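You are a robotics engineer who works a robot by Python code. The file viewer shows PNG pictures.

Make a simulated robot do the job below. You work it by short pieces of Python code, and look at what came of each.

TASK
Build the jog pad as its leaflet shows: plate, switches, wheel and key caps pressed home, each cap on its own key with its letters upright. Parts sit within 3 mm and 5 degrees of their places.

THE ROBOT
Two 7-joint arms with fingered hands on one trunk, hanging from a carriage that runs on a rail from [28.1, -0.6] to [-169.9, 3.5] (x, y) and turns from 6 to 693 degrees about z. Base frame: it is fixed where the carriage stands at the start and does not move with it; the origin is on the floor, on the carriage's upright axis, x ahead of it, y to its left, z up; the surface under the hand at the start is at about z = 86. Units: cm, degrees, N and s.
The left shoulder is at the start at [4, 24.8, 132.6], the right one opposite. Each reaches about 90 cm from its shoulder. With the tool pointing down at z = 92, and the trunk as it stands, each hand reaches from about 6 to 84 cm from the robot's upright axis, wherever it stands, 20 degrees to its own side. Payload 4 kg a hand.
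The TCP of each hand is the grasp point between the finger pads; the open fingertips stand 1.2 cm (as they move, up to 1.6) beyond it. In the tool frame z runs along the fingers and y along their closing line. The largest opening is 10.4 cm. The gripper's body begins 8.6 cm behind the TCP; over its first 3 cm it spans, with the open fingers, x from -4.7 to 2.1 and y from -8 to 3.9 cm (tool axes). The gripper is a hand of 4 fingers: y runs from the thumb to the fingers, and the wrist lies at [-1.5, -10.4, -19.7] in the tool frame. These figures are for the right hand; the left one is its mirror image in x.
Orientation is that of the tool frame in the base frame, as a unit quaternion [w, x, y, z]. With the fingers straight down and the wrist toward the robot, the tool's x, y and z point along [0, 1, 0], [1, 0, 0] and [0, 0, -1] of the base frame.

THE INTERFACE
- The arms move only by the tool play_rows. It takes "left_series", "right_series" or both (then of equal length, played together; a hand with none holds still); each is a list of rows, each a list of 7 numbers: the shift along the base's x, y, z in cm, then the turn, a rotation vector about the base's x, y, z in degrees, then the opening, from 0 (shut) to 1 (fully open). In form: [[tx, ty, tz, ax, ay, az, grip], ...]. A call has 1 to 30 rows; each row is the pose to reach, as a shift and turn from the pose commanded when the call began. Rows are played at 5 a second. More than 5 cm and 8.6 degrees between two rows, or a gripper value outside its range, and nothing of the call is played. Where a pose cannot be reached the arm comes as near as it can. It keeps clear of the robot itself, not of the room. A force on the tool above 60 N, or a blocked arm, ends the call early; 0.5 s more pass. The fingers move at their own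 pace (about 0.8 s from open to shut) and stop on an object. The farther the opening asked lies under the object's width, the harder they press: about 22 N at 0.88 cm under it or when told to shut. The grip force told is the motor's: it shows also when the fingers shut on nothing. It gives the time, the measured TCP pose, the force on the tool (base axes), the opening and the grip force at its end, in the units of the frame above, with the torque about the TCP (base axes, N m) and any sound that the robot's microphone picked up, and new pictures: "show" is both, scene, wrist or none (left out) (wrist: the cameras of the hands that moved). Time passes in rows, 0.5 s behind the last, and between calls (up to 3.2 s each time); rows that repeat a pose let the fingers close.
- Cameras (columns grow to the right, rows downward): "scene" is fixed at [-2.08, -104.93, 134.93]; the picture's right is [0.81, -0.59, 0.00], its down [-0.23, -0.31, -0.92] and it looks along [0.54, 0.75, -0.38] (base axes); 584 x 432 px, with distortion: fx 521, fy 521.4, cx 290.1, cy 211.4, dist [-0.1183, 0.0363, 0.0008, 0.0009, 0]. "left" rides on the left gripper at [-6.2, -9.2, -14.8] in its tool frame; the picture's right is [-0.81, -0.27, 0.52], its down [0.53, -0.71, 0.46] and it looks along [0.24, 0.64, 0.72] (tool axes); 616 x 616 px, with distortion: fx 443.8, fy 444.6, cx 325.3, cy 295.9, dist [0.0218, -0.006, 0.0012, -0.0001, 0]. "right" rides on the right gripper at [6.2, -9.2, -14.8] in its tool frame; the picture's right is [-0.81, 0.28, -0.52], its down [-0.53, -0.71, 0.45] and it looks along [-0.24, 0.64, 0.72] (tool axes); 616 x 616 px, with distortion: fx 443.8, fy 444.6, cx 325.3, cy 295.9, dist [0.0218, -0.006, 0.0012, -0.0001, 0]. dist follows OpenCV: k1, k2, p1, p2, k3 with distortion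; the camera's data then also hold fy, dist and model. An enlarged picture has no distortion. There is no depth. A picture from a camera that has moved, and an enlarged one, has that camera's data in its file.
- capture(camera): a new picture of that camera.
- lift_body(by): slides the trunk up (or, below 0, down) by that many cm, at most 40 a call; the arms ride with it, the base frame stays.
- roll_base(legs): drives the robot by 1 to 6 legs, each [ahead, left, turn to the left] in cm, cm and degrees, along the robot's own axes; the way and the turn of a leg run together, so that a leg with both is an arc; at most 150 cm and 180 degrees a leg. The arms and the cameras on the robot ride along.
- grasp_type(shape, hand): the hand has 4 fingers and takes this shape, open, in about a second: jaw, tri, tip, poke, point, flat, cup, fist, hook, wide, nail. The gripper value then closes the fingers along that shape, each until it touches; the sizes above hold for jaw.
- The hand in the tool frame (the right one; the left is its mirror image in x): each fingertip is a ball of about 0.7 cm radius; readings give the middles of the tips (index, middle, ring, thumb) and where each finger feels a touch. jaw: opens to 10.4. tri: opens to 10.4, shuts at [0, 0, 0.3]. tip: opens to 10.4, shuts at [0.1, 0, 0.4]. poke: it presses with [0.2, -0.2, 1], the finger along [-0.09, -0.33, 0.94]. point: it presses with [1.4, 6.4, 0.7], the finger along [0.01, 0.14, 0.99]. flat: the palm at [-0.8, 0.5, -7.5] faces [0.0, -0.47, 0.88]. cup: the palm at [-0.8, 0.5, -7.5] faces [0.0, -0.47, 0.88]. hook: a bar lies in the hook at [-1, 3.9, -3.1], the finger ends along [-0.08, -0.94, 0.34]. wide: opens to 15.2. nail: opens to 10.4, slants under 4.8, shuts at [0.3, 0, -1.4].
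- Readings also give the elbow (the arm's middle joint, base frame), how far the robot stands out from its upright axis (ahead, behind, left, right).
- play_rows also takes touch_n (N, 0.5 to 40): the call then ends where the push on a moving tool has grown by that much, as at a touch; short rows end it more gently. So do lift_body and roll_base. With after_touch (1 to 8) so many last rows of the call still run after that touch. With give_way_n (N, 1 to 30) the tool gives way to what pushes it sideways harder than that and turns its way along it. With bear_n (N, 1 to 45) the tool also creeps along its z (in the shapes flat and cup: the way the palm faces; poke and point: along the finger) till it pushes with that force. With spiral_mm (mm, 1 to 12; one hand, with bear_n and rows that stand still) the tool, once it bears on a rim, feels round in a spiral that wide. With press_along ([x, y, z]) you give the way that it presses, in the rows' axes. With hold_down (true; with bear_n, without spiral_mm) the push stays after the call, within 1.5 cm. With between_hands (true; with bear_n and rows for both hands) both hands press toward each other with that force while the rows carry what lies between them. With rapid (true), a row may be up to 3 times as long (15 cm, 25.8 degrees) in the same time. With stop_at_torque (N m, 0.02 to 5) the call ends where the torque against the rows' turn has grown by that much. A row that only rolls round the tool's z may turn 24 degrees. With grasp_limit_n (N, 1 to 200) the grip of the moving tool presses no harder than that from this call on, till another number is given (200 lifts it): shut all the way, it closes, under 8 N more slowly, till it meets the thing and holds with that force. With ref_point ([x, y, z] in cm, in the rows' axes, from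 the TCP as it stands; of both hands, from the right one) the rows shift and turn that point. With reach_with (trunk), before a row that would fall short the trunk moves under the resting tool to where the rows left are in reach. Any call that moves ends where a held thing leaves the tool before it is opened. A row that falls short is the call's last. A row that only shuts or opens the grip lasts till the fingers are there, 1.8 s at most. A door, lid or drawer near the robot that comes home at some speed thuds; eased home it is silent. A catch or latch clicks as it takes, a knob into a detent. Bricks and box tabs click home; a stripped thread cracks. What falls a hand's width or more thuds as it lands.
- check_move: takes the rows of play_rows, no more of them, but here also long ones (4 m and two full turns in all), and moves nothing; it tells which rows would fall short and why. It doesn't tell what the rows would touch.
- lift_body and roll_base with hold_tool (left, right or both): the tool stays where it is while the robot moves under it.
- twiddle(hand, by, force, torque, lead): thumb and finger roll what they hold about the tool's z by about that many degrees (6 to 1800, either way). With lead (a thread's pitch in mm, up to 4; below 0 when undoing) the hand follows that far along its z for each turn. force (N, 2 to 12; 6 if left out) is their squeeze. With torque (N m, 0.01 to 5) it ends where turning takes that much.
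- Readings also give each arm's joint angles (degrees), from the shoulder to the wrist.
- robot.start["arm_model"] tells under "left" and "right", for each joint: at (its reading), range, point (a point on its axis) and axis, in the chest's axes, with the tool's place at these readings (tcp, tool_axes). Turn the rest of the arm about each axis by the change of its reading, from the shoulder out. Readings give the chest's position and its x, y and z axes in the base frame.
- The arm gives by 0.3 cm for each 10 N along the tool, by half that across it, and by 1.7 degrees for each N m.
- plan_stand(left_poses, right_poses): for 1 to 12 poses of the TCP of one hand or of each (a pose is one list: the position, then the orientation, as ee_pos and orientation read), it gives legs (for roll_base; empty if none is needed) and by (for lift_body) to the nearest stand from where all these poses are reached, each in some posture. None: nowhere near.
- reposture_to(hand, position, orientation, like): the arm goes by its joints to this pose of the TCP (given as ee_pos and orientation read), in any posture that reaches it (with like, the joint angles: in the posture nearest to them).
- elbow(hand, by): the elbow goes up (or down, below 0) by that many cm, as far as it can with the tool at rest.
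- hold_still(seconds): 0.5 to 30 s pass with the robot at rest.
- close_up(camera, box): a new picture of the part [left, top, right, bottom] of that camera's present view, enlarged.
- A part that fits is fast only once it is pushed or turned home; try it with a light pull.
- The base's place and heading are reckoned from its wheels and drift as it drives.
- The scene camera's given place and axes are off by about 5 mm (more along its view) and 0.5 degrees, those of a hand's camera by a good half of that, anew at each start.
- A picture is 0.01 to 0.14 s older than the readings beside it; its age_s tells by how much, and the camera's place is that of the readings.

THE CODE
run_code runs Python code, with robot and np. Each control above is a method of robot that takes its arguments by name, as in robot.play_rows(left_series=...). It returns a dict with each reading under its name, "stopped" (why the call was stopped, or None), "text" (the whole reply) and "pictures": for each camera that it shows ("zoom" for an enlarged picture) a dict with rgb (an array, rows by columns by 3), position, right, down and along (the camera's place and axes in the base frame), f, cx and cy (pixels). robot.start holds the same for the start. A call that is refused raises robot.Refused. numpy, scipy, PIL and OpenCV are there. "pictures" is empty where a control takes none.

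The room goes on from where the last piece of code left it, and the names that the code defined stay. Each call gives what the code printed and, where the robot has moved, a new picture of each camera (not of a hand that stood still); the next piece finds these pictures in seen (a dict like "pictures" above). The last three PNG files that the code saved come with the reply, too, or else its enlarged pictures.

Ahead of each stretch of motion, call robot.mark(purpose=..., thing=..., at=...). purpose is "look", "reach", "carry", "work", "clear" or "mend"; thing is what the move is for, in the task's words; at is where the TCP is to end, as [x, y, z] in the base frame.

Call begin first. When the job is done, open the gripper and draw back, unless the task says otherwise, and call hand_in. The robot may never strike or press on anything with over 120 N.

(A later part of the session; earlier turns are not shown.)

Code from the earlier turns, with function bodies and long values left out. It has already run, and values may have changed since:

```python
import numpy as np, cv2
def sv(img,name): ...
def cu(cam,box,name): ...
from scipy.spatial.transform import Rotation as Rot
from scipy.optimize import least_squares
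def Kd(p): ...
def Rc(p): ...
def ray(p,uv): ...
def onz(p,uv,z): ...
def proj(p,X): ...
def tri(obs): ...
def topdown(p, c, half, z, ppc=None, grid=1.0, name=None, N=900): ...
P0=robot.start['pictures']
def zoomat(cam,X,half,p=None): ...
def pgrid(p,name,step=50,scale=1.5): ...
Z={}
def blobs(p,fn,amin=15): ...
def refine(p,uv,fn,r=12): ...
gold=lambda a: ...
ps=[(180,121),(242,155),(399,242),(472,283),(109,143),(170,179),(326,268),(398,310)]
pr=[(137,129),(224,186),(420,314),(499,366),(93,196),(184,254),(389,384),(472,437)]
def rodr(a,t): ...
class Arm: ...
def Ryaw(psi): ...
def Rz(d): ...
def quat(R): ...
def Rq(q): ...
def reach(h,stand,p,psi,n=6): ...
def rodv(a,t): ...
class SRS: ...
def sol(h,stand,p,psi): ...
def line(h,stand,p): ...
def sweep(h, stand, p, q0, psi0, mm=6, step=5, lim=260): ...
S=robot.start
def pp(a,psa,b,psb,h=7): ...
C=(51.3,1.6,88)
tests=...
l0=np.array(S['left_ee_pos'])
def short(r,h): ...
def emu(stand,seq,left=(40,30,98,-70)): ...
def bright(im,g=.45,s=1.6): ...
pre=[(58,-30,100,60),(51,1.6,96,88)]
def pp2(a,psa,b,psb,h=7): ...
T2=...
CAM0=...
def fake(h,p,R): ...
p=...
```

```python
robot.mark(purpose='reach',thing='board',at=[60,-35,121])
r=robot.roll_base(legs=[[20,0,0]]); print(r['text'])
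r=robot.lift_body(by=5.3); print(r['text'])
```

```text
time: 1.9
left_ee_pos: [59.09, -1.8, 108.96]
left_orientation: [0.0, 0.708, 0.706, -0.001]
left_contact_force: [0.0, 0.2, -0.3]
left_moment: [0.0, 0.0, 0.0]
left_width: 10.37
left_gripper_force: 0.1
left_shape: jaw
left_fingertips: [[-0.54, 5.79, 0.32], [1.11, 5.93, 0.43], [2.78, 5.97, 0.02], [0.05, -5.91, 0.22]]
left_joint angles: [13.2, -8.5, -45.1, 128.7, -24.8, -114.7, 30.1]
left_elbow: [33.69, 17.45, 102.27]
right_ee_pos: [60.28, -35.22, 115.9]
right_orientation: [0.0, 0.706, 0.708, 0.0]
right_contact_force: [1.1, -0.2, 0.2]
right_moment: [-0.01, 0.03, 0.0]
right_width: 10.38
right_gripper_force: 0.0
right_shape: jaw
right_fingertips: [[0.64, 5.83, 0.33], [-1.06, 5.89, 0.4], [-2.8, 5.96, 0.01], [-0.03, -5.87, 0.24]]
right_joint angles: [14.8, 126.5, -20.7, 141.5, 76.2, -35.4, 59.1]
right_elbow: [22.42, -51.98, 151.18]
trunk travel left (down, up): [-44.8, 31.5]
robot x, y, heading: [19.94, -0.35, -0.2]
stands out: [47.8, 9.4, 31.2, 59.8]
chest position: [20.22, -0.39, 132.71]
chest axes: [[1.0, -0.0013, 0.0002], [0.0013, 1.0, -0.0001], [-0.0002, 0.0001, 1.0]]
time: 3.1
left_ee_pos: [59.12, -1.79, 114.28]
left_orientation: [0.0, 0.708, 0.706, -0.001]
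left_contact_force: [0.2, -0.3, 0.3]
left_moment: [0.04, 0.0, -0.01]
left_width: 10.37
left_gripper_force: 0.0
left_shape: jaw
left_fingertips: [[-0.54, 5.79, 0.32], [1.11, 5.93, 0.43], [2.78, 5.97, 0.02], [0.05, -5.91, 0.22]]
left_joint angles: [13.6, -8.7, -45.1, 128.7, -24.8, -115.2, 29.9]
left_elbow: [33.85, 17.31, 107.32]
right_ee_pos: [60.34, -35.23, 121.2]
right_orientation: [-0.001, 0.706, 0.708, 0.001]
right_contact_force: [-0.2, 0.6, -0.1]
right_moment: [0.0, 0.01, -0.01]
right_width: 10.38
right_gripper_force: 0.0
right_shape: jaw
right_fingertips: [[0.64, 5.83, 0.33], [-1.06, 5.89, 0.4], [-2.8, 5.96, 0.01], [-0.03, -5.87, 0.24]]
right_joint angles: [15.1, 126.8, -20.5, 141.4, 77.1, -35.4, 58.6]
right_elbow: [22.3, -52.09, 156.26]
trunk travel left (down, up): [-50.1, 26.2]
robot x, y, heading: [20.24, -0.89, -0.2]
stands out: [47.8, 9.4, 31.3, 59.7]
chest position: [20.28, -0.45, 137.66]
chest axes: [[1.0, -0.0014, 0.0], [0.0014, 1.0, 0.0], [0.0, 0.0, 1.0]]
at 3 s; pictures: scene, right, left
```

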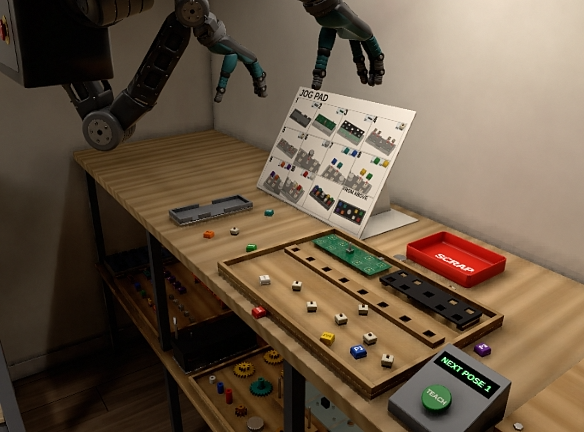

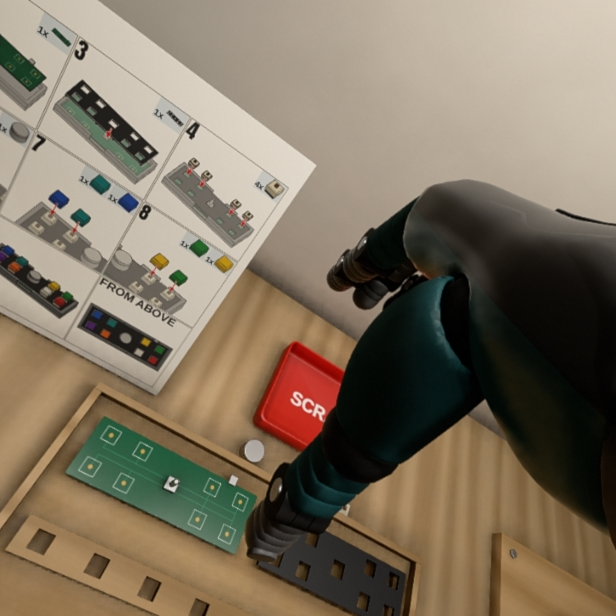

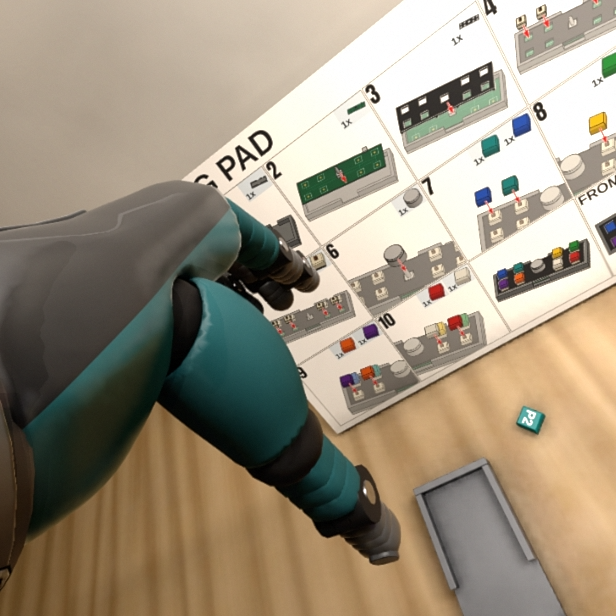

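```python
S1=r; P1=dict(seen)
for h in CAM0:
    Rt=Rq(S1[h+'_orientation']); print(h,Rt.T@(P1[h]['position']-S1[h+'_ee_pos']))
Z['board_r1']=cu('right',[60,385,260,585],'a.png')
Z['plate_r1']=cu('right',[235,425,425,615],'b.png'); sv(bright(Z['plate_r1']['rgb'],.6),'b.png')
Z['leaf3']=cu('left',[385,35,525,175],'c.png')
```

```text
left [ -6.298  -9.363 -14.868]
right [  6.208  -9.013 -14.873]
at 3 s; pictures: a.png, b.png, c.png
```

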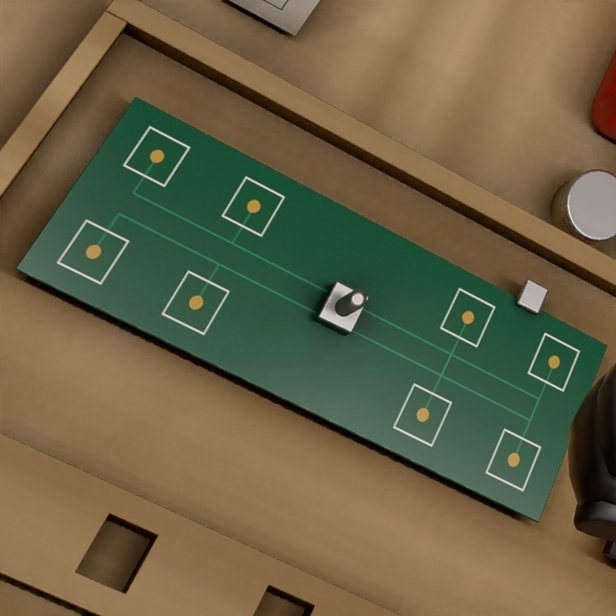

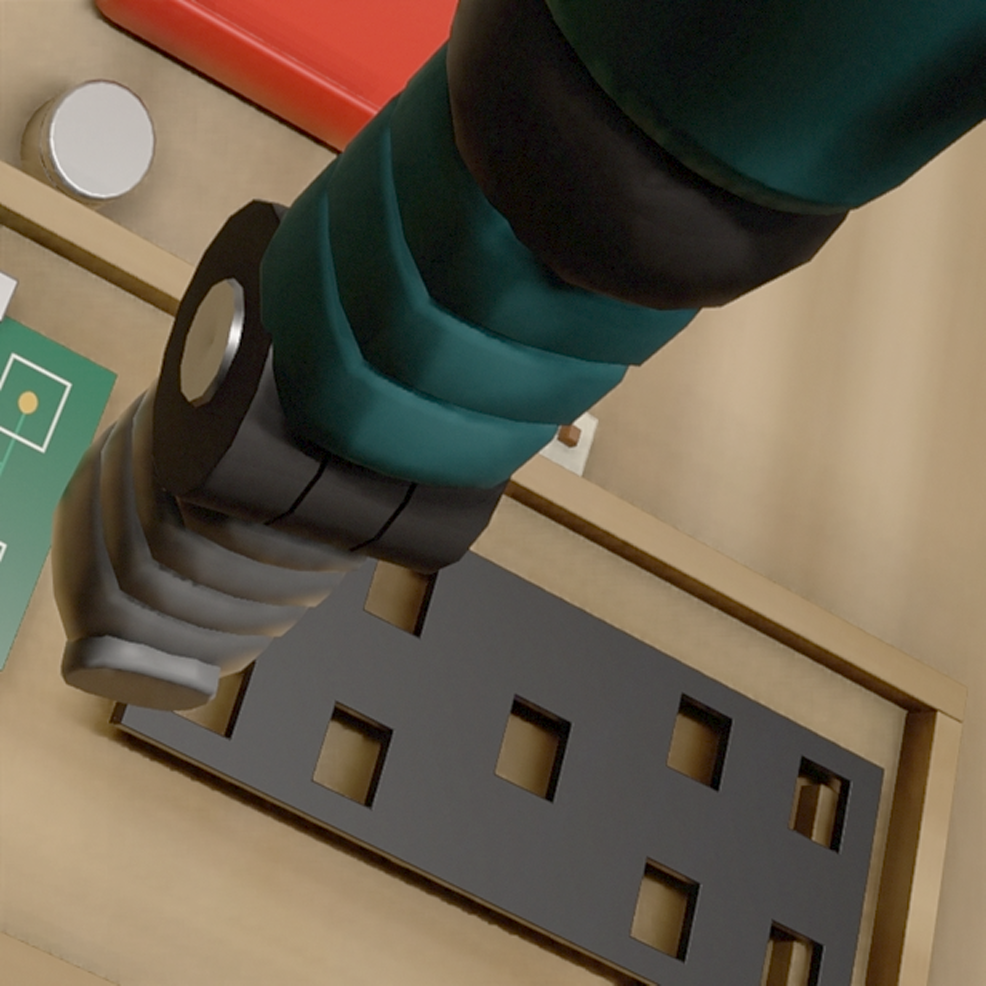

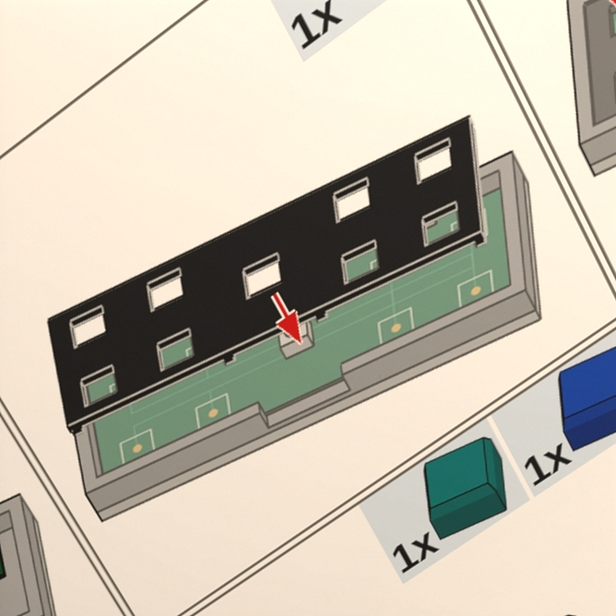

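```python
from scipy.ndimage import gaussian_filter1d
def psi_of(R): return float(np.degrees(np.arctan2(R[1,1],R[0,1])))
CMD={h:np.r_[np.array(S1[h+'_ee_pos'],float),psi_of(Rq(S1[h+'_orientation'])),1.0] for h in('left','right')}  # x y z psi grip
print(CMD)
def plan(start,wps,v=4.2,w=8.0,n=None,rnd=.12,ramp=2.0):
    P=np.vstack([start]+[np.array(a,float) for a in wps])
    cost=lambda D:np.maximum(np.linalg.norm(D[:,:3],axis=1)/v,np.abs(D[:,3])/w)+1e-6
    s=np.r_[0,np.cumsum(cost(np.diff(P,axis=0)))]; u=np.linspace(0,s[-1],600)
    D=np.c_[[np.interp(u,s,P[:,i]) for i in range(5)]].T
    if len(P)>2 and rnd:
        sg=min(rnd*600,.45*600/s[-1]); pad=int(4*sg)+1
        E=np.vstack([2*D[0]-D[pad:0:-1],D,2*D[-1]-D[-2:-pad-2:-1]]); D=gaussian_filter1d(E,sg,axis=0)[pad:-pad]
    s=np.r_[0,np.cumsum(cost(np.diff(D,axis=0)))]
    N=n or max(1,int(np.ceil(s[-1]+min(ramp,2*np.sqrt(s[-1])))))
    ra=min(ramp,N/2) if N>1 else 0
    if n: ra=max(0.01,min(N/2,N-s[-1],max(ramp,N/4)))
    t=np.linspace(0,N,N*50+1); vv=np.minimum(1,np.minimum(t,N-t)/ra) if ra else np.ones_like(t)
    c=np.r_[0,np.cumsum((vv[1:]+vv[:-1])/2)]; c=c/c[-1]*s[-1]; q=c[50::50]
    O=np.c_[[np.interp(q,s,D[:,i]) for i in range(5)]].T; O[-1]=P[-1]; O[:,4]=np.clip(O[:,4],0,1)
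    return O
def torows(start,O): return [[float(a[0]-start[0]),float(a[1]-start[1]),float(a[2]-start[2]),0.,0.,float(a[3]-start[3]),float(a[4])] for a in O]
LOG=[]
def brief(r,h='right'):
    R=Rq(r[h+'_orientation']); tilt=np.degrees(R[:2,2])
    print('t',r['time'],'stop',r['stopped'],'| pos',r[h+'_ee_pos'],'psi %.2f'%psi_of(R),'tilt',tilt.round(2),'| F',r[h+'_contact_force'],'M',r[h+'_moment'],'| w',r[h+'_width'],'gf',r[h+'_gripper_force'],'| q',r[h+'_joint angles'],'| cmd',CMD[h].round(2))
    known=('time','left_','right_','trunk travel','robot x','stands out','chest ')
    for l in r['text'].split('\n'):
        if not l.startswith(known) or 'touch' in l or 'feel' in l: print('   >',l)
def play(O=None,L=None,quiet=False,**kw):
    global last
    N=len(O) if O is not None else len(L); k=int(np.ceil(N/30)); cuts=np.linspace(0,N,k+1).round().astype(int)
    for a,b in zip(cuts[:-1],cuts[1:]):
        args={}
        if O is not None: args['right_series']=torows(CMD['right'],O[a:b])
        if L is not None: args['left_series']=torows(CMD['left'],L[a:b])
        r=robot.play_rows(**args,**kw); last=r
        if O is not None: CMD['right']=np.array(O[b-1],float)
        if L is not None: CMD['left']=np.array(L[b-1],float)
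        LOG.append((CMD['right'].copy(),r['right_ee_pos'],r['right_orientation'],r['stopped']))
        if r['stopped']: break
    if not quiet: brief(r,'right' if O is not None else 'left')
    return r
def chk(O=None,L=None):
    args={}
    for h,A in(('right',O),('left',L)):
        if A is not None:
            A=np.array(A); A=A if len(A)<=30 else A[np.linspace(0,len(A)-1,30).round().astype(int)]
            args[h+'_series']=torows(CMD[h],A)
    r=robot.check_move(**args); o=[short(r,h) for h in('right','left')]
    if o!=['ok','ok']: print('CHECK',o)
    return o==['ok','ok']
O=plan(CMD['right'],[(61.8,-37.3,93.5,178.3,.78)])
L=plan(CMD['left'],[(54,27,99,-85,1)],n=len(O))
print(len(O),np.abs(np.diff(O[:,3])).max())
print(chk(O,L), chk(np.vstack([O[2::3],[61.8,-37.3,88,178.3,.6],[61.8,-37.3,94,178.3,.6],[56,-18,94,133,.6],[51.3,1.6,94,88,.6],[51.3,1.6,87,88,.6]]),np.vstack([L[2::3]]+[L[-1]]*5)))
```

```text
{'left': array([ 59.12 ,  -1.79 , 114.28 ,  -0.162,   1.   ]), 'right': array([ 60.34 , -35.23 , 121.2  ,   0.162,   1.   ])}
25 7.745126913882615
True True
at 3 s; pictures: scene
```

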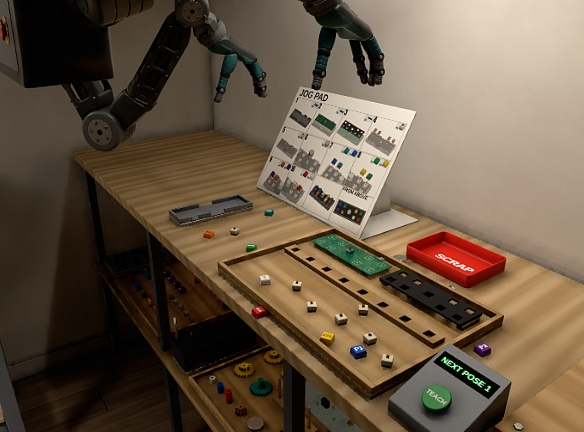

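```python
Z['W_r1']=robot.close_up(camera='right',box=[203,400,306,503])['pictures']['zoom']
Z['S8_r1']=robot.close_up(camera='right',box=[295,460,398,563])['pictures']['zoom']
Z['case_l1']=robot.close_up(camera='left',box=[400,440,576,616])['pictures']['zoom']
CMD['right'][3]=0.0; CMD['left'][3]=0.0
O=plan(CMD['right'],[(61.8,-37.3,93.5,178.3,.78)])
L=plan(CMD['left'],[(54,27,99,-85,1)],n=len(O))
robot.mark(purpose='reach',thing='board',at=[61.8,-37.3,93.5])
r=robot.grasp_type(shape='tri',hand='right'); print(r['right_fingertips'],r['right_width'])
r=play(O,L); brief(r,'left'); print(r['right_fingertips'],r['chest position'])
sv(np.zeros((4,4,3),np.uint8),'a.png')
```

```text
[[0.9, 5.8, 0.24], [-0.9, 5.88, 0.42], [-2.56, -0.64, -4.98], [-0.03, -5.87, 0.24]] 10.18
t 9.4 stop None | pos [61.79, -37.06, 93.55] psi 178.54 tilt [0.24 0.08] | F [-0.4, -1.1, -0.5] M [0.01, 0.03, 0.03] | w 8.14 gf 0.0 | q [44.9, 51.4, -63.7, 82.3, 82.6, -108.3, -150.3] | cmd [ 61.8  -37.3   93.5  178.3    0.78]
   > left joints allow a turn about the tool's z of: [160.0, -140.0]
   > right joints allow a turn about the tool's z of: [130.0, -30.0]
t 9.4 stop None | pos [54.15, 26.88, 98.95] psi -85.19 tilt [ 0.   -0.11] | F [-0.3, -0.7, 0.6] M [-0.01, 0.02, 0.02] | w 10.37 gf 0.1 | q [-16.3, 50.2, 1.3, 121.9, 81.2, -78.2, -63.5] | cmd [ 54.  27.  99. -85.   1.]
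   > left joints allow a turn about the tool's z of: [160.0, -140.0]
   > right joints allow a turn about the tool's z of: [130.0, -30.0]
[[0.73, 4.73, 0.37], [-0.86, 4.8, 0.38], [-2.53, -0.71, -5.56], [-0.04, -4.75, 0.3]] [20.23, -0.48, 138.01]
at 9 s; pictures: scene, right, left
```

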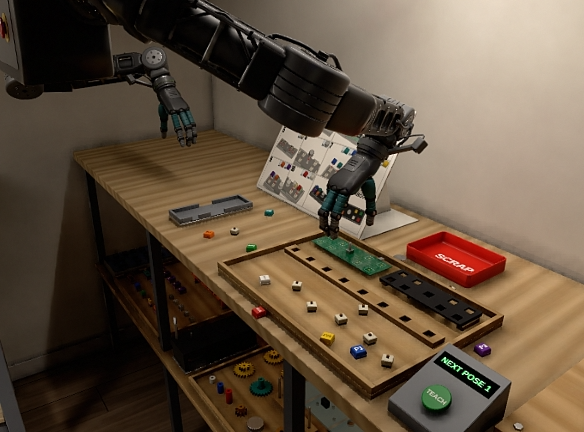

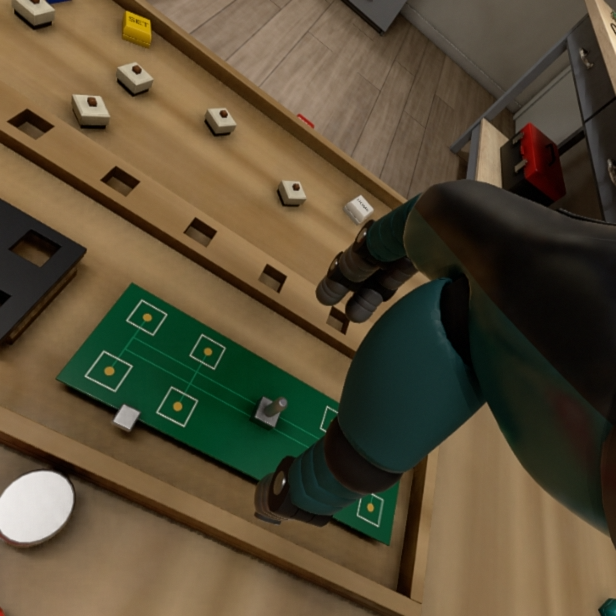

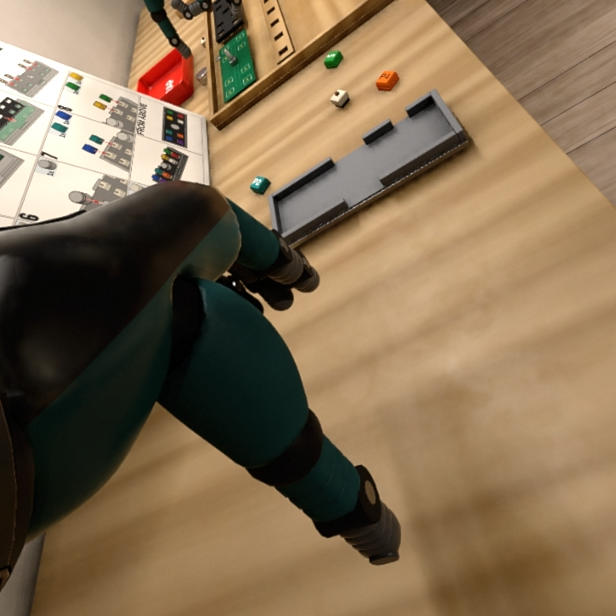

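```python
S2=last; P2=dict(seen)
def inhand(p,s,h='right'):
    Rt=Rq(s[h+'_orientation']); return Rt.T@(p['position']-s[h+'_ee_pos']), np.degrees(Rot.from_matrix((Rc(p)@Rt).T@ (Rc(P0[h])@Rq(S[h+'_orientation']))).as_rotvec())
print(inhand(P2['right'],S2),inhand(P2['left'],S2,'left'))
Z['board_r2']=cu('right',[45,225,405,585],'a.png')
Z['case_l2']=cu('left',[262,65,478,281],'b.png')
Z['sw_r2']=cu('right',[0,0,320,320],'c.png')
```

```text
(array([  6.354,  -9.348, -14.92 ]), array([ 0.142,  0.19 , -0.047])) (array([ -6.317,  -9.343, -14.948]), array([ 0.122, -0.167,  0.085]))
at 9 s; pictures: a.png, b.png, c.png
```

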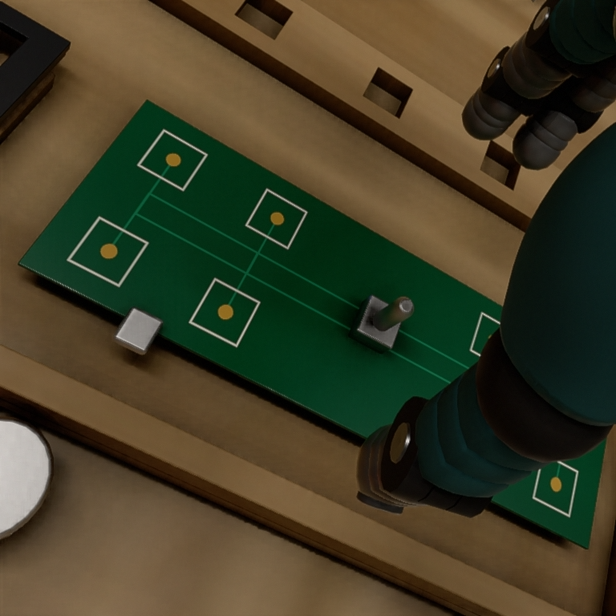

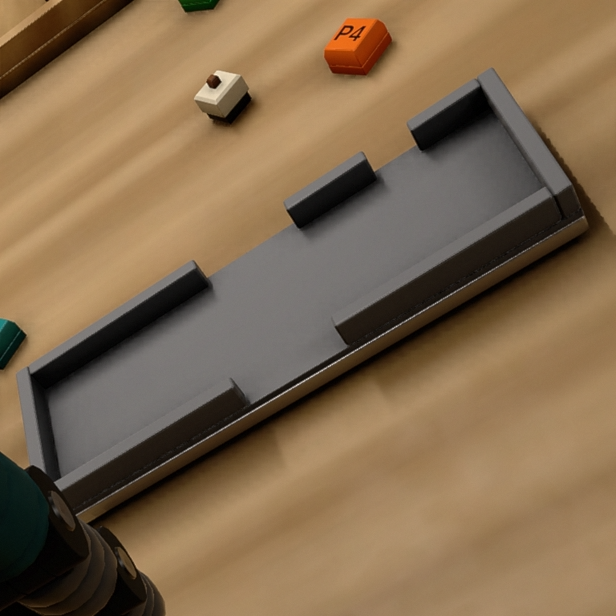

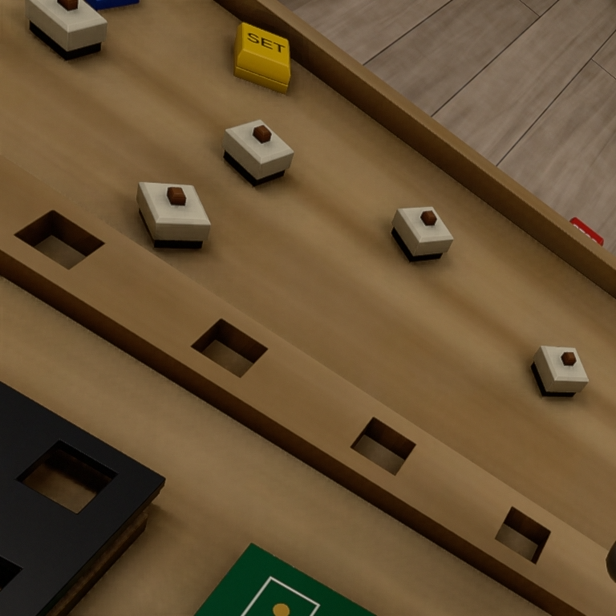

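```python
Z['board_l2']=robot.close_up(camera='left',box=[180,15,283,118])['pictures']['zoom']; sv(Z['board_l2']['rgb'],'a.png')
def corr(p,d):
    R=Rc(p); q=dict(p); R2=Rot.from_rotvec(np.radians(d[3:6])).as_matrix()@R
    q['position']=np.array(p['position'],float)+R.T@d[:3]; q['right'],q['down'],q['along']=R2; return q
def wcorr(p,d,c=None):
    Rw=Rot.from_rotvec(np.radians(d[3:6])).as_matrix(); q=dict(p); c=np.array(p['position'],float) if c is None else np.array(c,float)
    q['position']=c+Rw@(p['position']-c)+d[:3]; q['right'],q['down'],q['along']=Rc(p)@Rw.T; return q
OBS=[] # (view name, point name, uv, sigma px)
VIEW={'board_s':('scene','s'),'case_s':('scene','s'),'p4_s':('scene','s'),'board_r':('right','r0'),'board_r1':('right','r1'),'board_r2':('right','r2'),'sw_r2':('right','r2'),'case_l':('left','l0'),'p4_l':('left','l0'),'case_l1':('left','l1'),'case_l2':('left','l2'),'board_l2':('left','l2')}
def addpads(v,uvs,r=12):
    for i,a in enumerate(uvs):
        if a is not None: OBS.append((v,'pad%d'%i,refine(Z[v],a,gold,r),.5))
addpads('board_s',ps); addpads('board_r',pr)
addpads('board_r1',[(156,156),(253,206),(468,317),(554,362),(93,251),(196,302),(423,414),(513,460)])
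addpads('board_r2',[(556,484),None,(225,312),(109,251),None,None,(277,218),(173,159)])
sv(cv2.resize(Z['case_l1']['rgb'],None,fx=1.5,fy=1.5),'b.png')
```

```text
at 9 s; pictures: a.png, b.png
```

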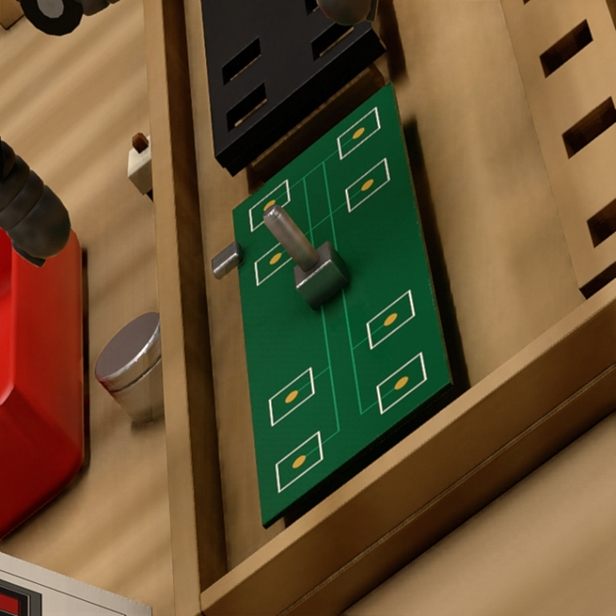

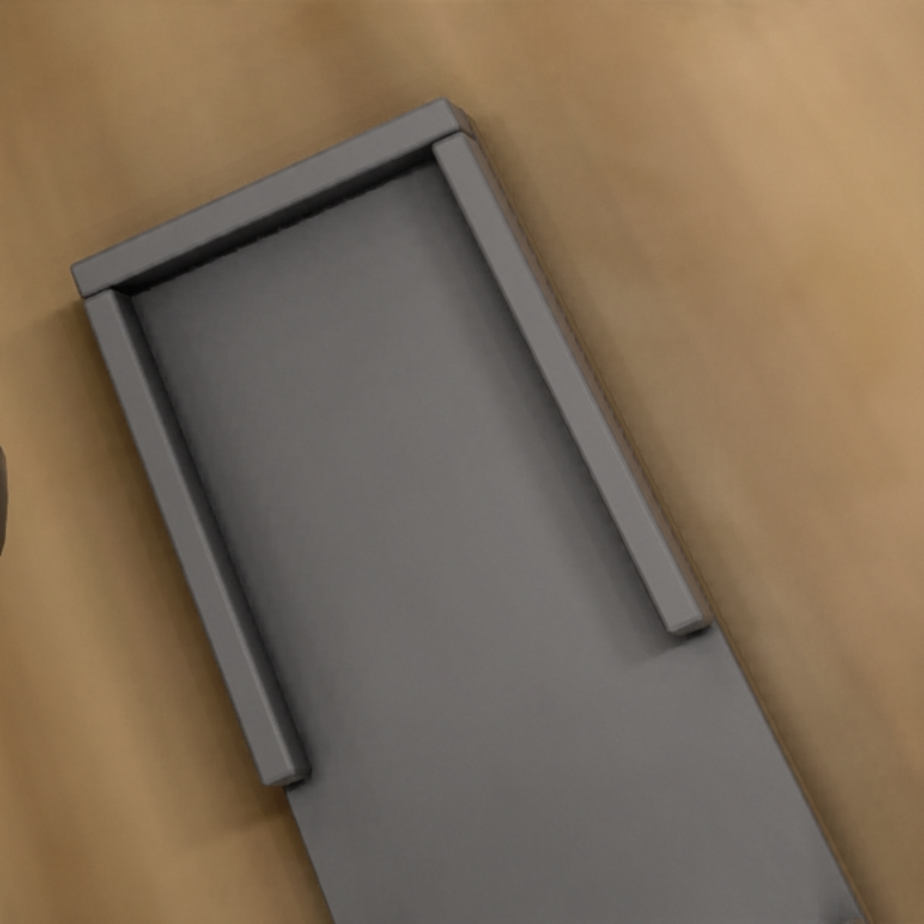

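```python
addpads('board_l2',[(299,461),(292,397),None,None,(401,383),(390,320),(367,185),(358,133)],r=9)
for v,n,uv in [('case_l','cFL',(101,110)),('case_l1','cFL',(47.3,177.3)),('case_s','cFL',(459,155.5)),('case_l','cFR',(252,18)),('case_l1','cFR',(296.7,65.3)),('case_s','cFR',(542,203)),('case_l2','cFR',(17,371)),
  ('case_l','cNR',(478,484)),('case_s','cNR',(119,301)),('case_l2','cNR',(493,68)),('case_l','cNL',(255,566)),('case_s','cNL',(51,246)),('case_l2','cNL',(571,186)),
  ('board_s','shaft',(286,147)),('board_r','shaft',(337,254)),('board_r1','shaft',(358,298)),('board_r2','shaft',(403,305)),('board_l2','shaft',(271,210)),
  ('p4_s','S0',(269,166)),('p4_l','S0',(262,89)),('case_l2','S0',(212,78))]:
    OBS.append((v,n,np.array(uv,float),2.))
MOUNT={c:np.zeros(6) for c in('scene','left','right')}
def BA(verbose=True):
    global PT,GRP,ODO
    names=sorted({o[1] for o in OBS}); groups=sorted({VIEW[o[0]][1] for o in OBS if VIEW[o[0]][1]!='s'})
    X0=[tri([(Z[o[0]],o[2]) for o in OBS if o[1]==n])[0] for n in names]
    byv={}
    for o in OBS: byv.setdefault(o[0],[]).append(o)
    def unpack(x):
        m={c:x[6*i:6*i+6] for i,c in enumerate(('scene','left','right'))}; odo=x[18:21]
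        g={n:x[21+6*i:27+6*i] for i,n in enumerate(groups)}; X=x[21+6*len(groups):].reshape(-1,3); return m,odo,g,X
    def cam(v,m,odo,g):
        c,gr=VIEW[v]; p=corr(Z[v],m[c])
        if gr!='s': p=wcorr(p,g[gr])
        if gr in('r0','l0'): p=wcorr(p,np.r_[odo[0],odo[1],0,0,0,odo[2]],c=[10,0,0])
        return p
    def res(x):
        m,odo,g,X=unpack(x); R=[m['scene']/[.5,.5,.8,.5,.5,.5],m['left']/.3,m['right']/.3,odo/[.25,.2,.15]]+[g[n]/[.1,.1,.1,.1,.1,.1] for n in groups]
        for v,os_ in byv.items():
            uv=proj(cam(v,m,odo,g),X[[names.index(o[1]) for o in os_]]).reshape(-1,2)
            R.append(((uv-np.array([o[2] for o in os_]))/np.array([o[3] for o in os_])[:,None]).ravel())
        return np.concatenate(R)
    x0=np.r_[np.zeros(21+6*len(groups)),np.ravel(X0)]
    s=least_squares(res,x0,loss='soft_l1',f_scale=2.5); m,ODO,GRP,X=unpack(s.x); MOUNT.update({k:v.copy() for k,v in m.items()}); PT=dict(zip(names,X))
    sd=np.sqrt(np.diag(np.linalg.inv(s.jac.T@s.jac)))
    for v in VIEW: ZC[v]=cam(v,m,ODO,GRP) if VIEW[v][1] in GRP or VIEW[v][1]=='s' else None
    if verbose:
        print('rms',np.sqrt(np.mean(s.fun**2)),'max',np.abs(s.fun).max())
        for i,c in enumerate(m): print(c,m[c],'sd',sd[6*i:6*i+6])
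        print('odo',ODO)
        for n in groups: print(n,GRP[n])
        for i,n in enumerate(names): print(n,PT[n],sd[21+6*len(groups)+3*i:][:3])
ZC={}
BA()
```

```text
rms 0.5164761439763947 max 4.315020882643182
scene [ 0.363  0.499  0.001 -0.321 -0.072 -0.124] sd [0.316 0.362 0.337 0.167 0.156 0.212]
left [ 0.027  0.046 -0.149 -0.121 -0.307  0.313] sd [0.187 0.166 0.193 0.15  0.2   0.171]
right [-0.002  0.136 -0.21  -0.009  0.106 -0.039] sd [0.169 0.16  0.192 0.187 0.183 0.126]
odo [-0.004 -0.088  0.026]
l0 [-0.004 -0.042  0.036 -0.04  -0.021  0.005]
l1 [-0.007  0.     0.005  0.001  0.004  0.007]
l2 [ 0.038  0.008 -0.033  0.015  0.009 -0.01 ]
r0 [ 0.003  0.02   0.025 -0.003 -0.013  0.012]
r1 [-0.033  0.003 -0.012  0.01   0.025 -0.004]
r2 [-0.004  0.025 -0.004 -0.004  0.007 -0.005]
S0 [ 49.918 -12.675  87.372] [0.097 0.125 0.233]
cFL [61.09   4.352 87.684] [0.121 0.132 0.263]
cFR [60.851 -2.725 87.739] [0.096 0.112 0.243]
cNL [42.009  4.939 87.831] [0.121 0.142 0.24 ]
cNR [41.569 -2.21  87.709] [0.113 0.139 0.237]
pad0 [ 63.729 -29.875  87.546] [0.079 0.08  0.239]
pad1 [ 63.661 -33.275  87.549] [0.081 0.082 0.241]
pad2 [ 63.506 -41.274  87.553] [0.089 0.092 0.245]
pad3 [ 63.437 -44.673  87.553] [0.093 0.097 0.246]
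pad4 [ 60.539 -29.815  87.561] [0.078 0.079 0.236]
pad5 [ 60.47  -33.217  87.56 ] [0.08  0.08  0.238]
pad6 [ 60.319 -41.213  87.556] [0.087 0.09  0.243]
pad7 [ 60.25  -44.611  87.559] [0.091 0.095 0.245]
shaft [ 61.995 -37.276  89.857] [0.087 0.09  0.242]
at 9 s; pictures: none, as the robot has not moved
```

```python
def zoomX(cam,X,half,raw=None):
    p=zoomat(cam,X,half,raw); return corr(p,MOUNT[cam])
def tips_world(s,h='right'): return np.array(s[h+'_ee_pos'])+np.array(s[h+'_fingertips'])@Rq(s[h+'_orientation']).T
def drawballs(p,C,r=.7,im=None,col=(255,0,0)):
    im=p['rgb'].copy() if im is None else im
    for c in C:
        uv=proj(p,c); rr=r*p['f']/((c-p['position'])@p['along']); cv2.circle(im,(int(round(uv[0]*4)),int(round(uv[1]*4))),int(rr*4),col,1,cv2.LINE_AA,2)
    return im
TW=tips_world(S2); print(TW)
a=zoomX('scene',[62,-37,91],7); sv(bright(drawballs(a,TW),.6),'a.png')
a=zoomX('right',TW[0],2.2); i1=drawballs(a,TW)
a=zoomX('right',TW[3],2.2); i2=drawballs(a,TW); sv(bright(np.hstack([i1,i2]),.55,1),'b.png')
a=zoomX('left',[62,-37,91],7); sv(bright(drawballs(a,TW),.6),'c.png')
```

```text
[[ 57.045 -37.669  93.159]
 [ 57.015 -36.078  93.151]
 [ 62.54  -34.556  99.117]
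 [ 66.541 -37.141  93.27 ]]
at 9 s; pictures: a.png, b.png, c.png
```

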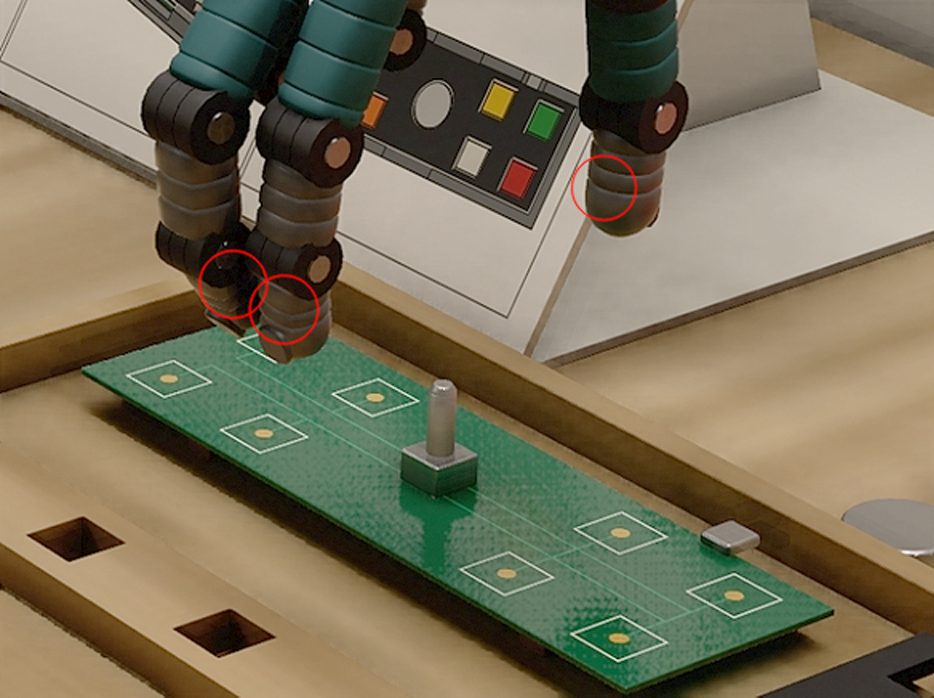

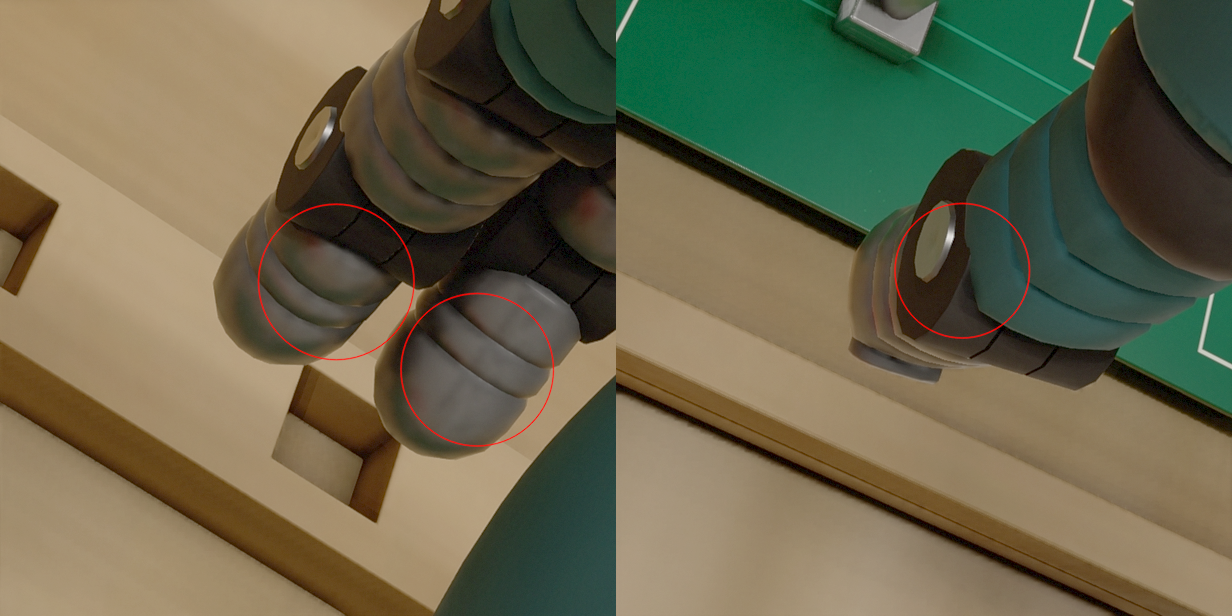

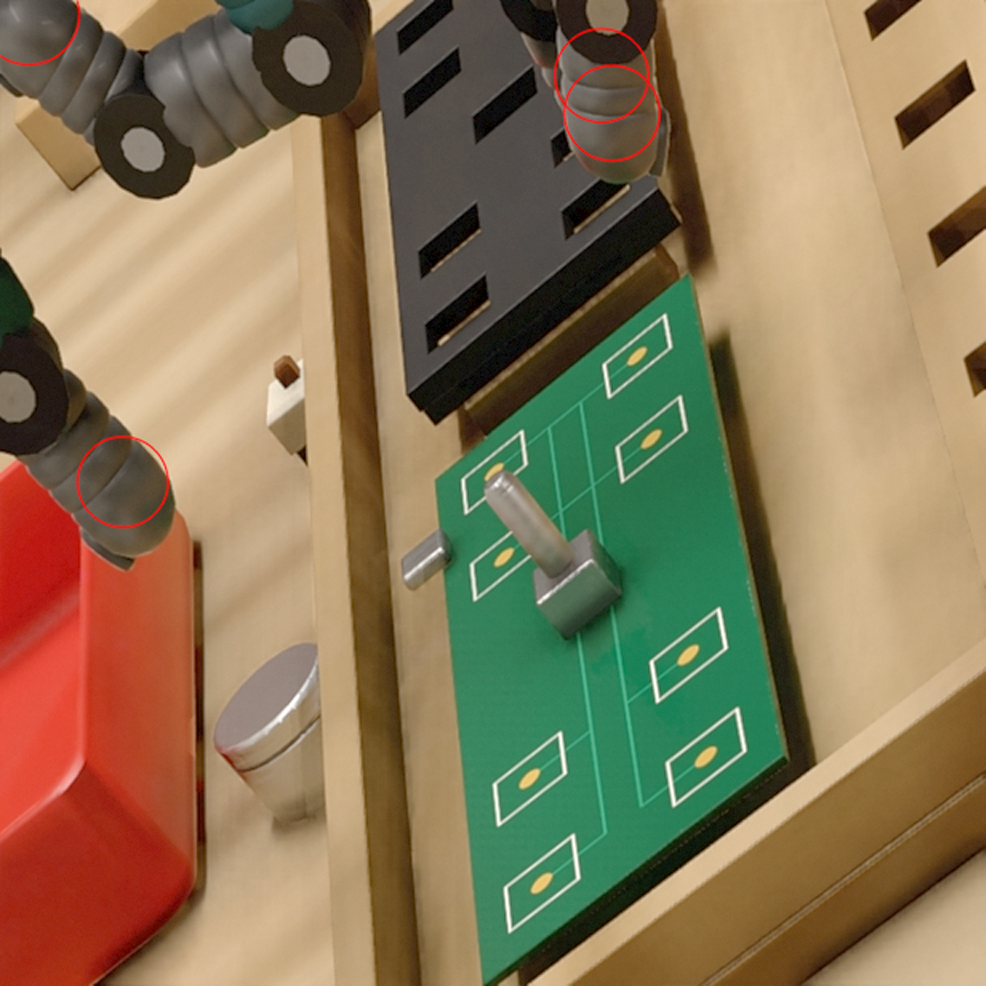

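```python
SAMP={'right':[(S,P0['right']),(S1,P1['right']),(S2,P2['right'])],'left':[(S,P0['left']),(S1,P1['left']),(S2,P2['left'])]}
mir=np.diag([-1,1,1])
Ms=[Rc(p)@Rq(s['right_orientation']) for s,p in SAMP['right']]+[mir@Rc(p)@Rq(s['left_orientation'])@mir for s,p in SAMP['left']]
M0r=Rot.from_matrix(Ms).mean().as_matrix(); print(M0r)
NOM={'right':(np.array([6.2,-9.2,-14.8]),M0r),'left':(np.array([-6.2,-9.2,-14.8]),mir@M0r@mir)}
def fuse(s,p,h):
    t0,M0=NOM[h]; Ra=Rq(s[h+'_orientation']); Rb=Rc(p).T@M0
    R=Rot.from_matrix([Ra,Rb]).mean().as_matrix(); pb=p['position']-Rb@t0
    return (np.array(s[h+'_ee_pos'])+pb)/2,R
def camat(p,h,pos,R,m=None):
    t0,M0=NOM[h]; q=dict(p); q['position']=pos+R@t0; q['right'],q['down'],q['along']=M0@R.T
    return corr(q,MOUNT[h] if m is None else m)
POSE={'r0':fuse(S,P0['right'],'right'),'r1':fuse(S1,P1['right'],'right'),'r2':fuse(S2,P2['right'],'right'),'l0':fuse(S,P0['left'],'left'),'l1':fuse(S1,P1['left'],'left'),'l2':fuse(S2,P2['left'],'left')}
for k,(p,R) in POSE.items(): print(k,p,psi_of(R),np.degrees(R[:2,2]))
TW0=TW.copy()
Z['t_s']=zoomat('scene',[62,-37,91],7); Z['t_r']=zoomat('right',TW[0],2.2); Z['t_r2']=zoomat('right',TW[3],2.2); Z['t_l']=zoomat('left',[62,-37,91],7)
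VIEW.update({'t_s':('scene','s'),'t_r':('right','r2'),'t_r2':('right','r2'),'t_l':('left','l2')})
FT=np.array(S2['right_fingertips'])
TOBS=[('t_r','r2',FT[0],(287,291),7),('t_r','r2',FT[1],(451,385),7),('t_r2','r2',FT[3],(302,300),15),
 ('t_s','r2',FT[3],(620/1.6,203/1.6),2.5),('t_s','r2',FT[0],(296/1.6,325/1.6),2.5),('t_l','r2',FT[3],(128/1.6,510/1.6),3.5),('t_l','r2',FT[1],(614/1.6,135/1.6),3.5)]
def BA(verbose=True):
    global PT,GRP,ODO
    names=sorted({o[1] for o in OBS}); groups=sorted({VIEW[o[0]][1] for o in OBS if VIEW[o[0]][1]!='s'})
    X0=[PT[n] if n in PT else tri([(Z[o[0]],o[2]) for o in OBS if o[1]==n])[0] for n in names]
    byv={}
    for o in OBS: byv.setdefault(o[0],[]).append(o)
    def unpack(x):
        m={c:x[6*i:6*i+6] for i,c in enumerate(('scene','left','right'))}; odo=x[18:21]
        g={n:x[21+6*i:27+6*i] for i,n in enumerate(groups)}; X=x[21+6*len(groups):].reshape(-1,3); return m,odo,g,X
    def pose(gr,odo,g):
        p,R=POSE[gr]; p=p+g[gr][:3]; R=Rot.from_rotvec(np.radians(g[gr][3:])).as_matrix()@R
        if gr in('r0','l0'): Q=Rz(odo[2]); p=Q@(p-[10,0,0])+[10+odo[0],odo[1],0]; R=Q@R
        return p,R
    def cam(v,m,odo,g):
        c,gr=VIEW[v]
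        return corr(Z[v],m[c]) if gr=='s' else camat(Z[v],c,*pose(gr,odo,g),m[c])
    def res(x):
        m,odo,g,X=unpack(x); R=[m['scene']/[.5,.5,.8,.5,.5,.5],m['left']/.3,m['right']/.3,odo/[.25,.2,.15]]+[g[n]/[.07,.07,.07,.08,.08,.08] for n in groups]
        for v,os_ in byv.items():
            uv=proj(cam(v,m,odo,g),X[[names.index(o[1]) for o in os_]]).reshape(-1,2)
            R.append(((uv-np.array([o[2] for o in os_]))/np.array([o[3] for o in os_])[:,None]).ravel())
        for v,gr,ft,uv,sg in TOBS:
            p,Rr=pose(gr,odo,g); R.append((proj(cam(v,m,odo,g),p+Rr@ft)-uv)/sg)
        return np.concatenate(R)
    x0=np.r_[np.zeros(21+6*len(groups)),np.ravel(X0)]
    s=least_squares(res,x0,loss='soft_l1',f_scale=2.5); m,ODO,GRP,X=unpack(s.x); MOUNT.update({k:v.copy() for k,v in m.items()}); PT=dict(zip(names,X))
    sd=np.sqrt(np.diag(np.linalg.inv(s.jac.T@s.jac)))
    for v in VIEW: ZC[v]=cam(v,m,ODO,GRP) if VIEW[v][1] in GRP or VIEW[v][1]=='s' else None
    for n in groups: POSEC[n]=pose(n,ODO,GRP)
    if verbose:
        print('rms',np.sqrt(np.mean(s.fun**2)),'max',np.abs(s.fun).max(),'tips',s.fun[-2*len(TOBS):].round(1))
        for i,c in enumerate(m): print(c,m[c],'sd',sd[6*i:6*i+6])
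        print('odo',ODO)
        for n in groups: print(n,GRP[n])
        for i,n in enumerate(names): print(n,PT[n],sd[21+6*len(groups)+3*i:][:3])
POSEC={}
BA()
```

```text
[[-0.811  0.274 -0.518]
 [-0.532 -0.714  0.455]
 [-0.245  0.645  0.724]]
r0 [ 40.121 -34.623 115.973] 0.15633424531450918 [-0.006  0.14 ]
r1 [ 60.429 -35.244 121.241] 0.11882461048203415 [-0.001  0.121]
r2 [ 61.88  -37.161  93.59 ] 178.55879598940115 [0.319 0.003]
l0 [ 38.791  -1.37  109.036] 0.006206078537552231 [-0.034 -0.046]
l1 [ 59.051  -1.833 114.325] -0.1632448226481251 [-0.03  -0.059]
l2 [54.068 26.945 99.017] -85.22154826600706 [-0.045 -0.105]
rms 0.5893217147473752 max 4.509384150088522 tips [ 0.7  1.3 -2.4  0.3  0.6 -0.9 -1.1 -0.2 -0.1 -0.2 -0.2 -1.7 -0.  -0.5]
scene [ 0.133  0.316  0.291 -0.403 -0.158  0.007] sd [0.283 0.299 0.278 0.153 0.14  0.188]
left [-0.05  -0.034 -0.354 -0.196 -0.228  0.161] sd [0.161 0.135 0.144 0.134 0.176 0.144]
right [ 0.192 -0.06  -0.433  0.053  0.057 -0.123] sd [0.077 0.074 0.072 0.149 0.141 0.102]
odo [-0.028 -0.089  0.082]
l0 [-0.011  0.008  0.019 -0.007 -0.008  0.021]
l1 [-0.013 -0.021 -0.004 -0.013  0.008  0.003]
l2 [ 0.01  -0.014 -0.    -0.005  0.003 -0.031]
r0 [ 0.008 -0.019  0.014 -0.03  -0.015  0.004]
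r1 [-0.027  0.039 -0.032  0.036  0.018  0.001]
r2 [ 0.03   0.008  0.008 -0.004  0.015 -0.012]
S0 [ 49.931 -12.638  87.706] [0.08 0.11 0.11]
cFL [61.104  4.352 88.038] [0.104 0.11  0.151]
cFR [60.847 -2.707 88.099] [0.078 0.093 0.117]
cNL [42.074  4.968 88.121] [0.1   0.122 0.139]
cNR [41.625 -2.179 88.001] [0.093 0.121 0.132]
pad0 [ 63.672 -29.809  87.946] [0.055 0.056 0.072]
pad1 [ 63.598 -33.198  87.956] [0.058 0.057 0.072]
pad2 [ 63.43  -41.176  87.966] [0.064 0.064 0.073]
pad3 [ 63.356 -44.562  87.969] [0.068 0.067 0.074]
pad4 [ 60.492 -29.743  87.952] [0.055 0.055 0.072]
pad5 [ 60.418 -33.137  87.956] [0.057 0.056 0.071]
pad6 [ 60.253 -41.111  87.963] [0.062 0.062 0.072]
pad7 [ 60.179 -44.498  87.97 ] [0.066 0.066 0.073]
shaft [ 61.929 -37.19   90.255] [0.065 0.066 0.078]
at 9 s; pictures: 314_zoom.png, 316_zoom.png, 318_zoom.png
```

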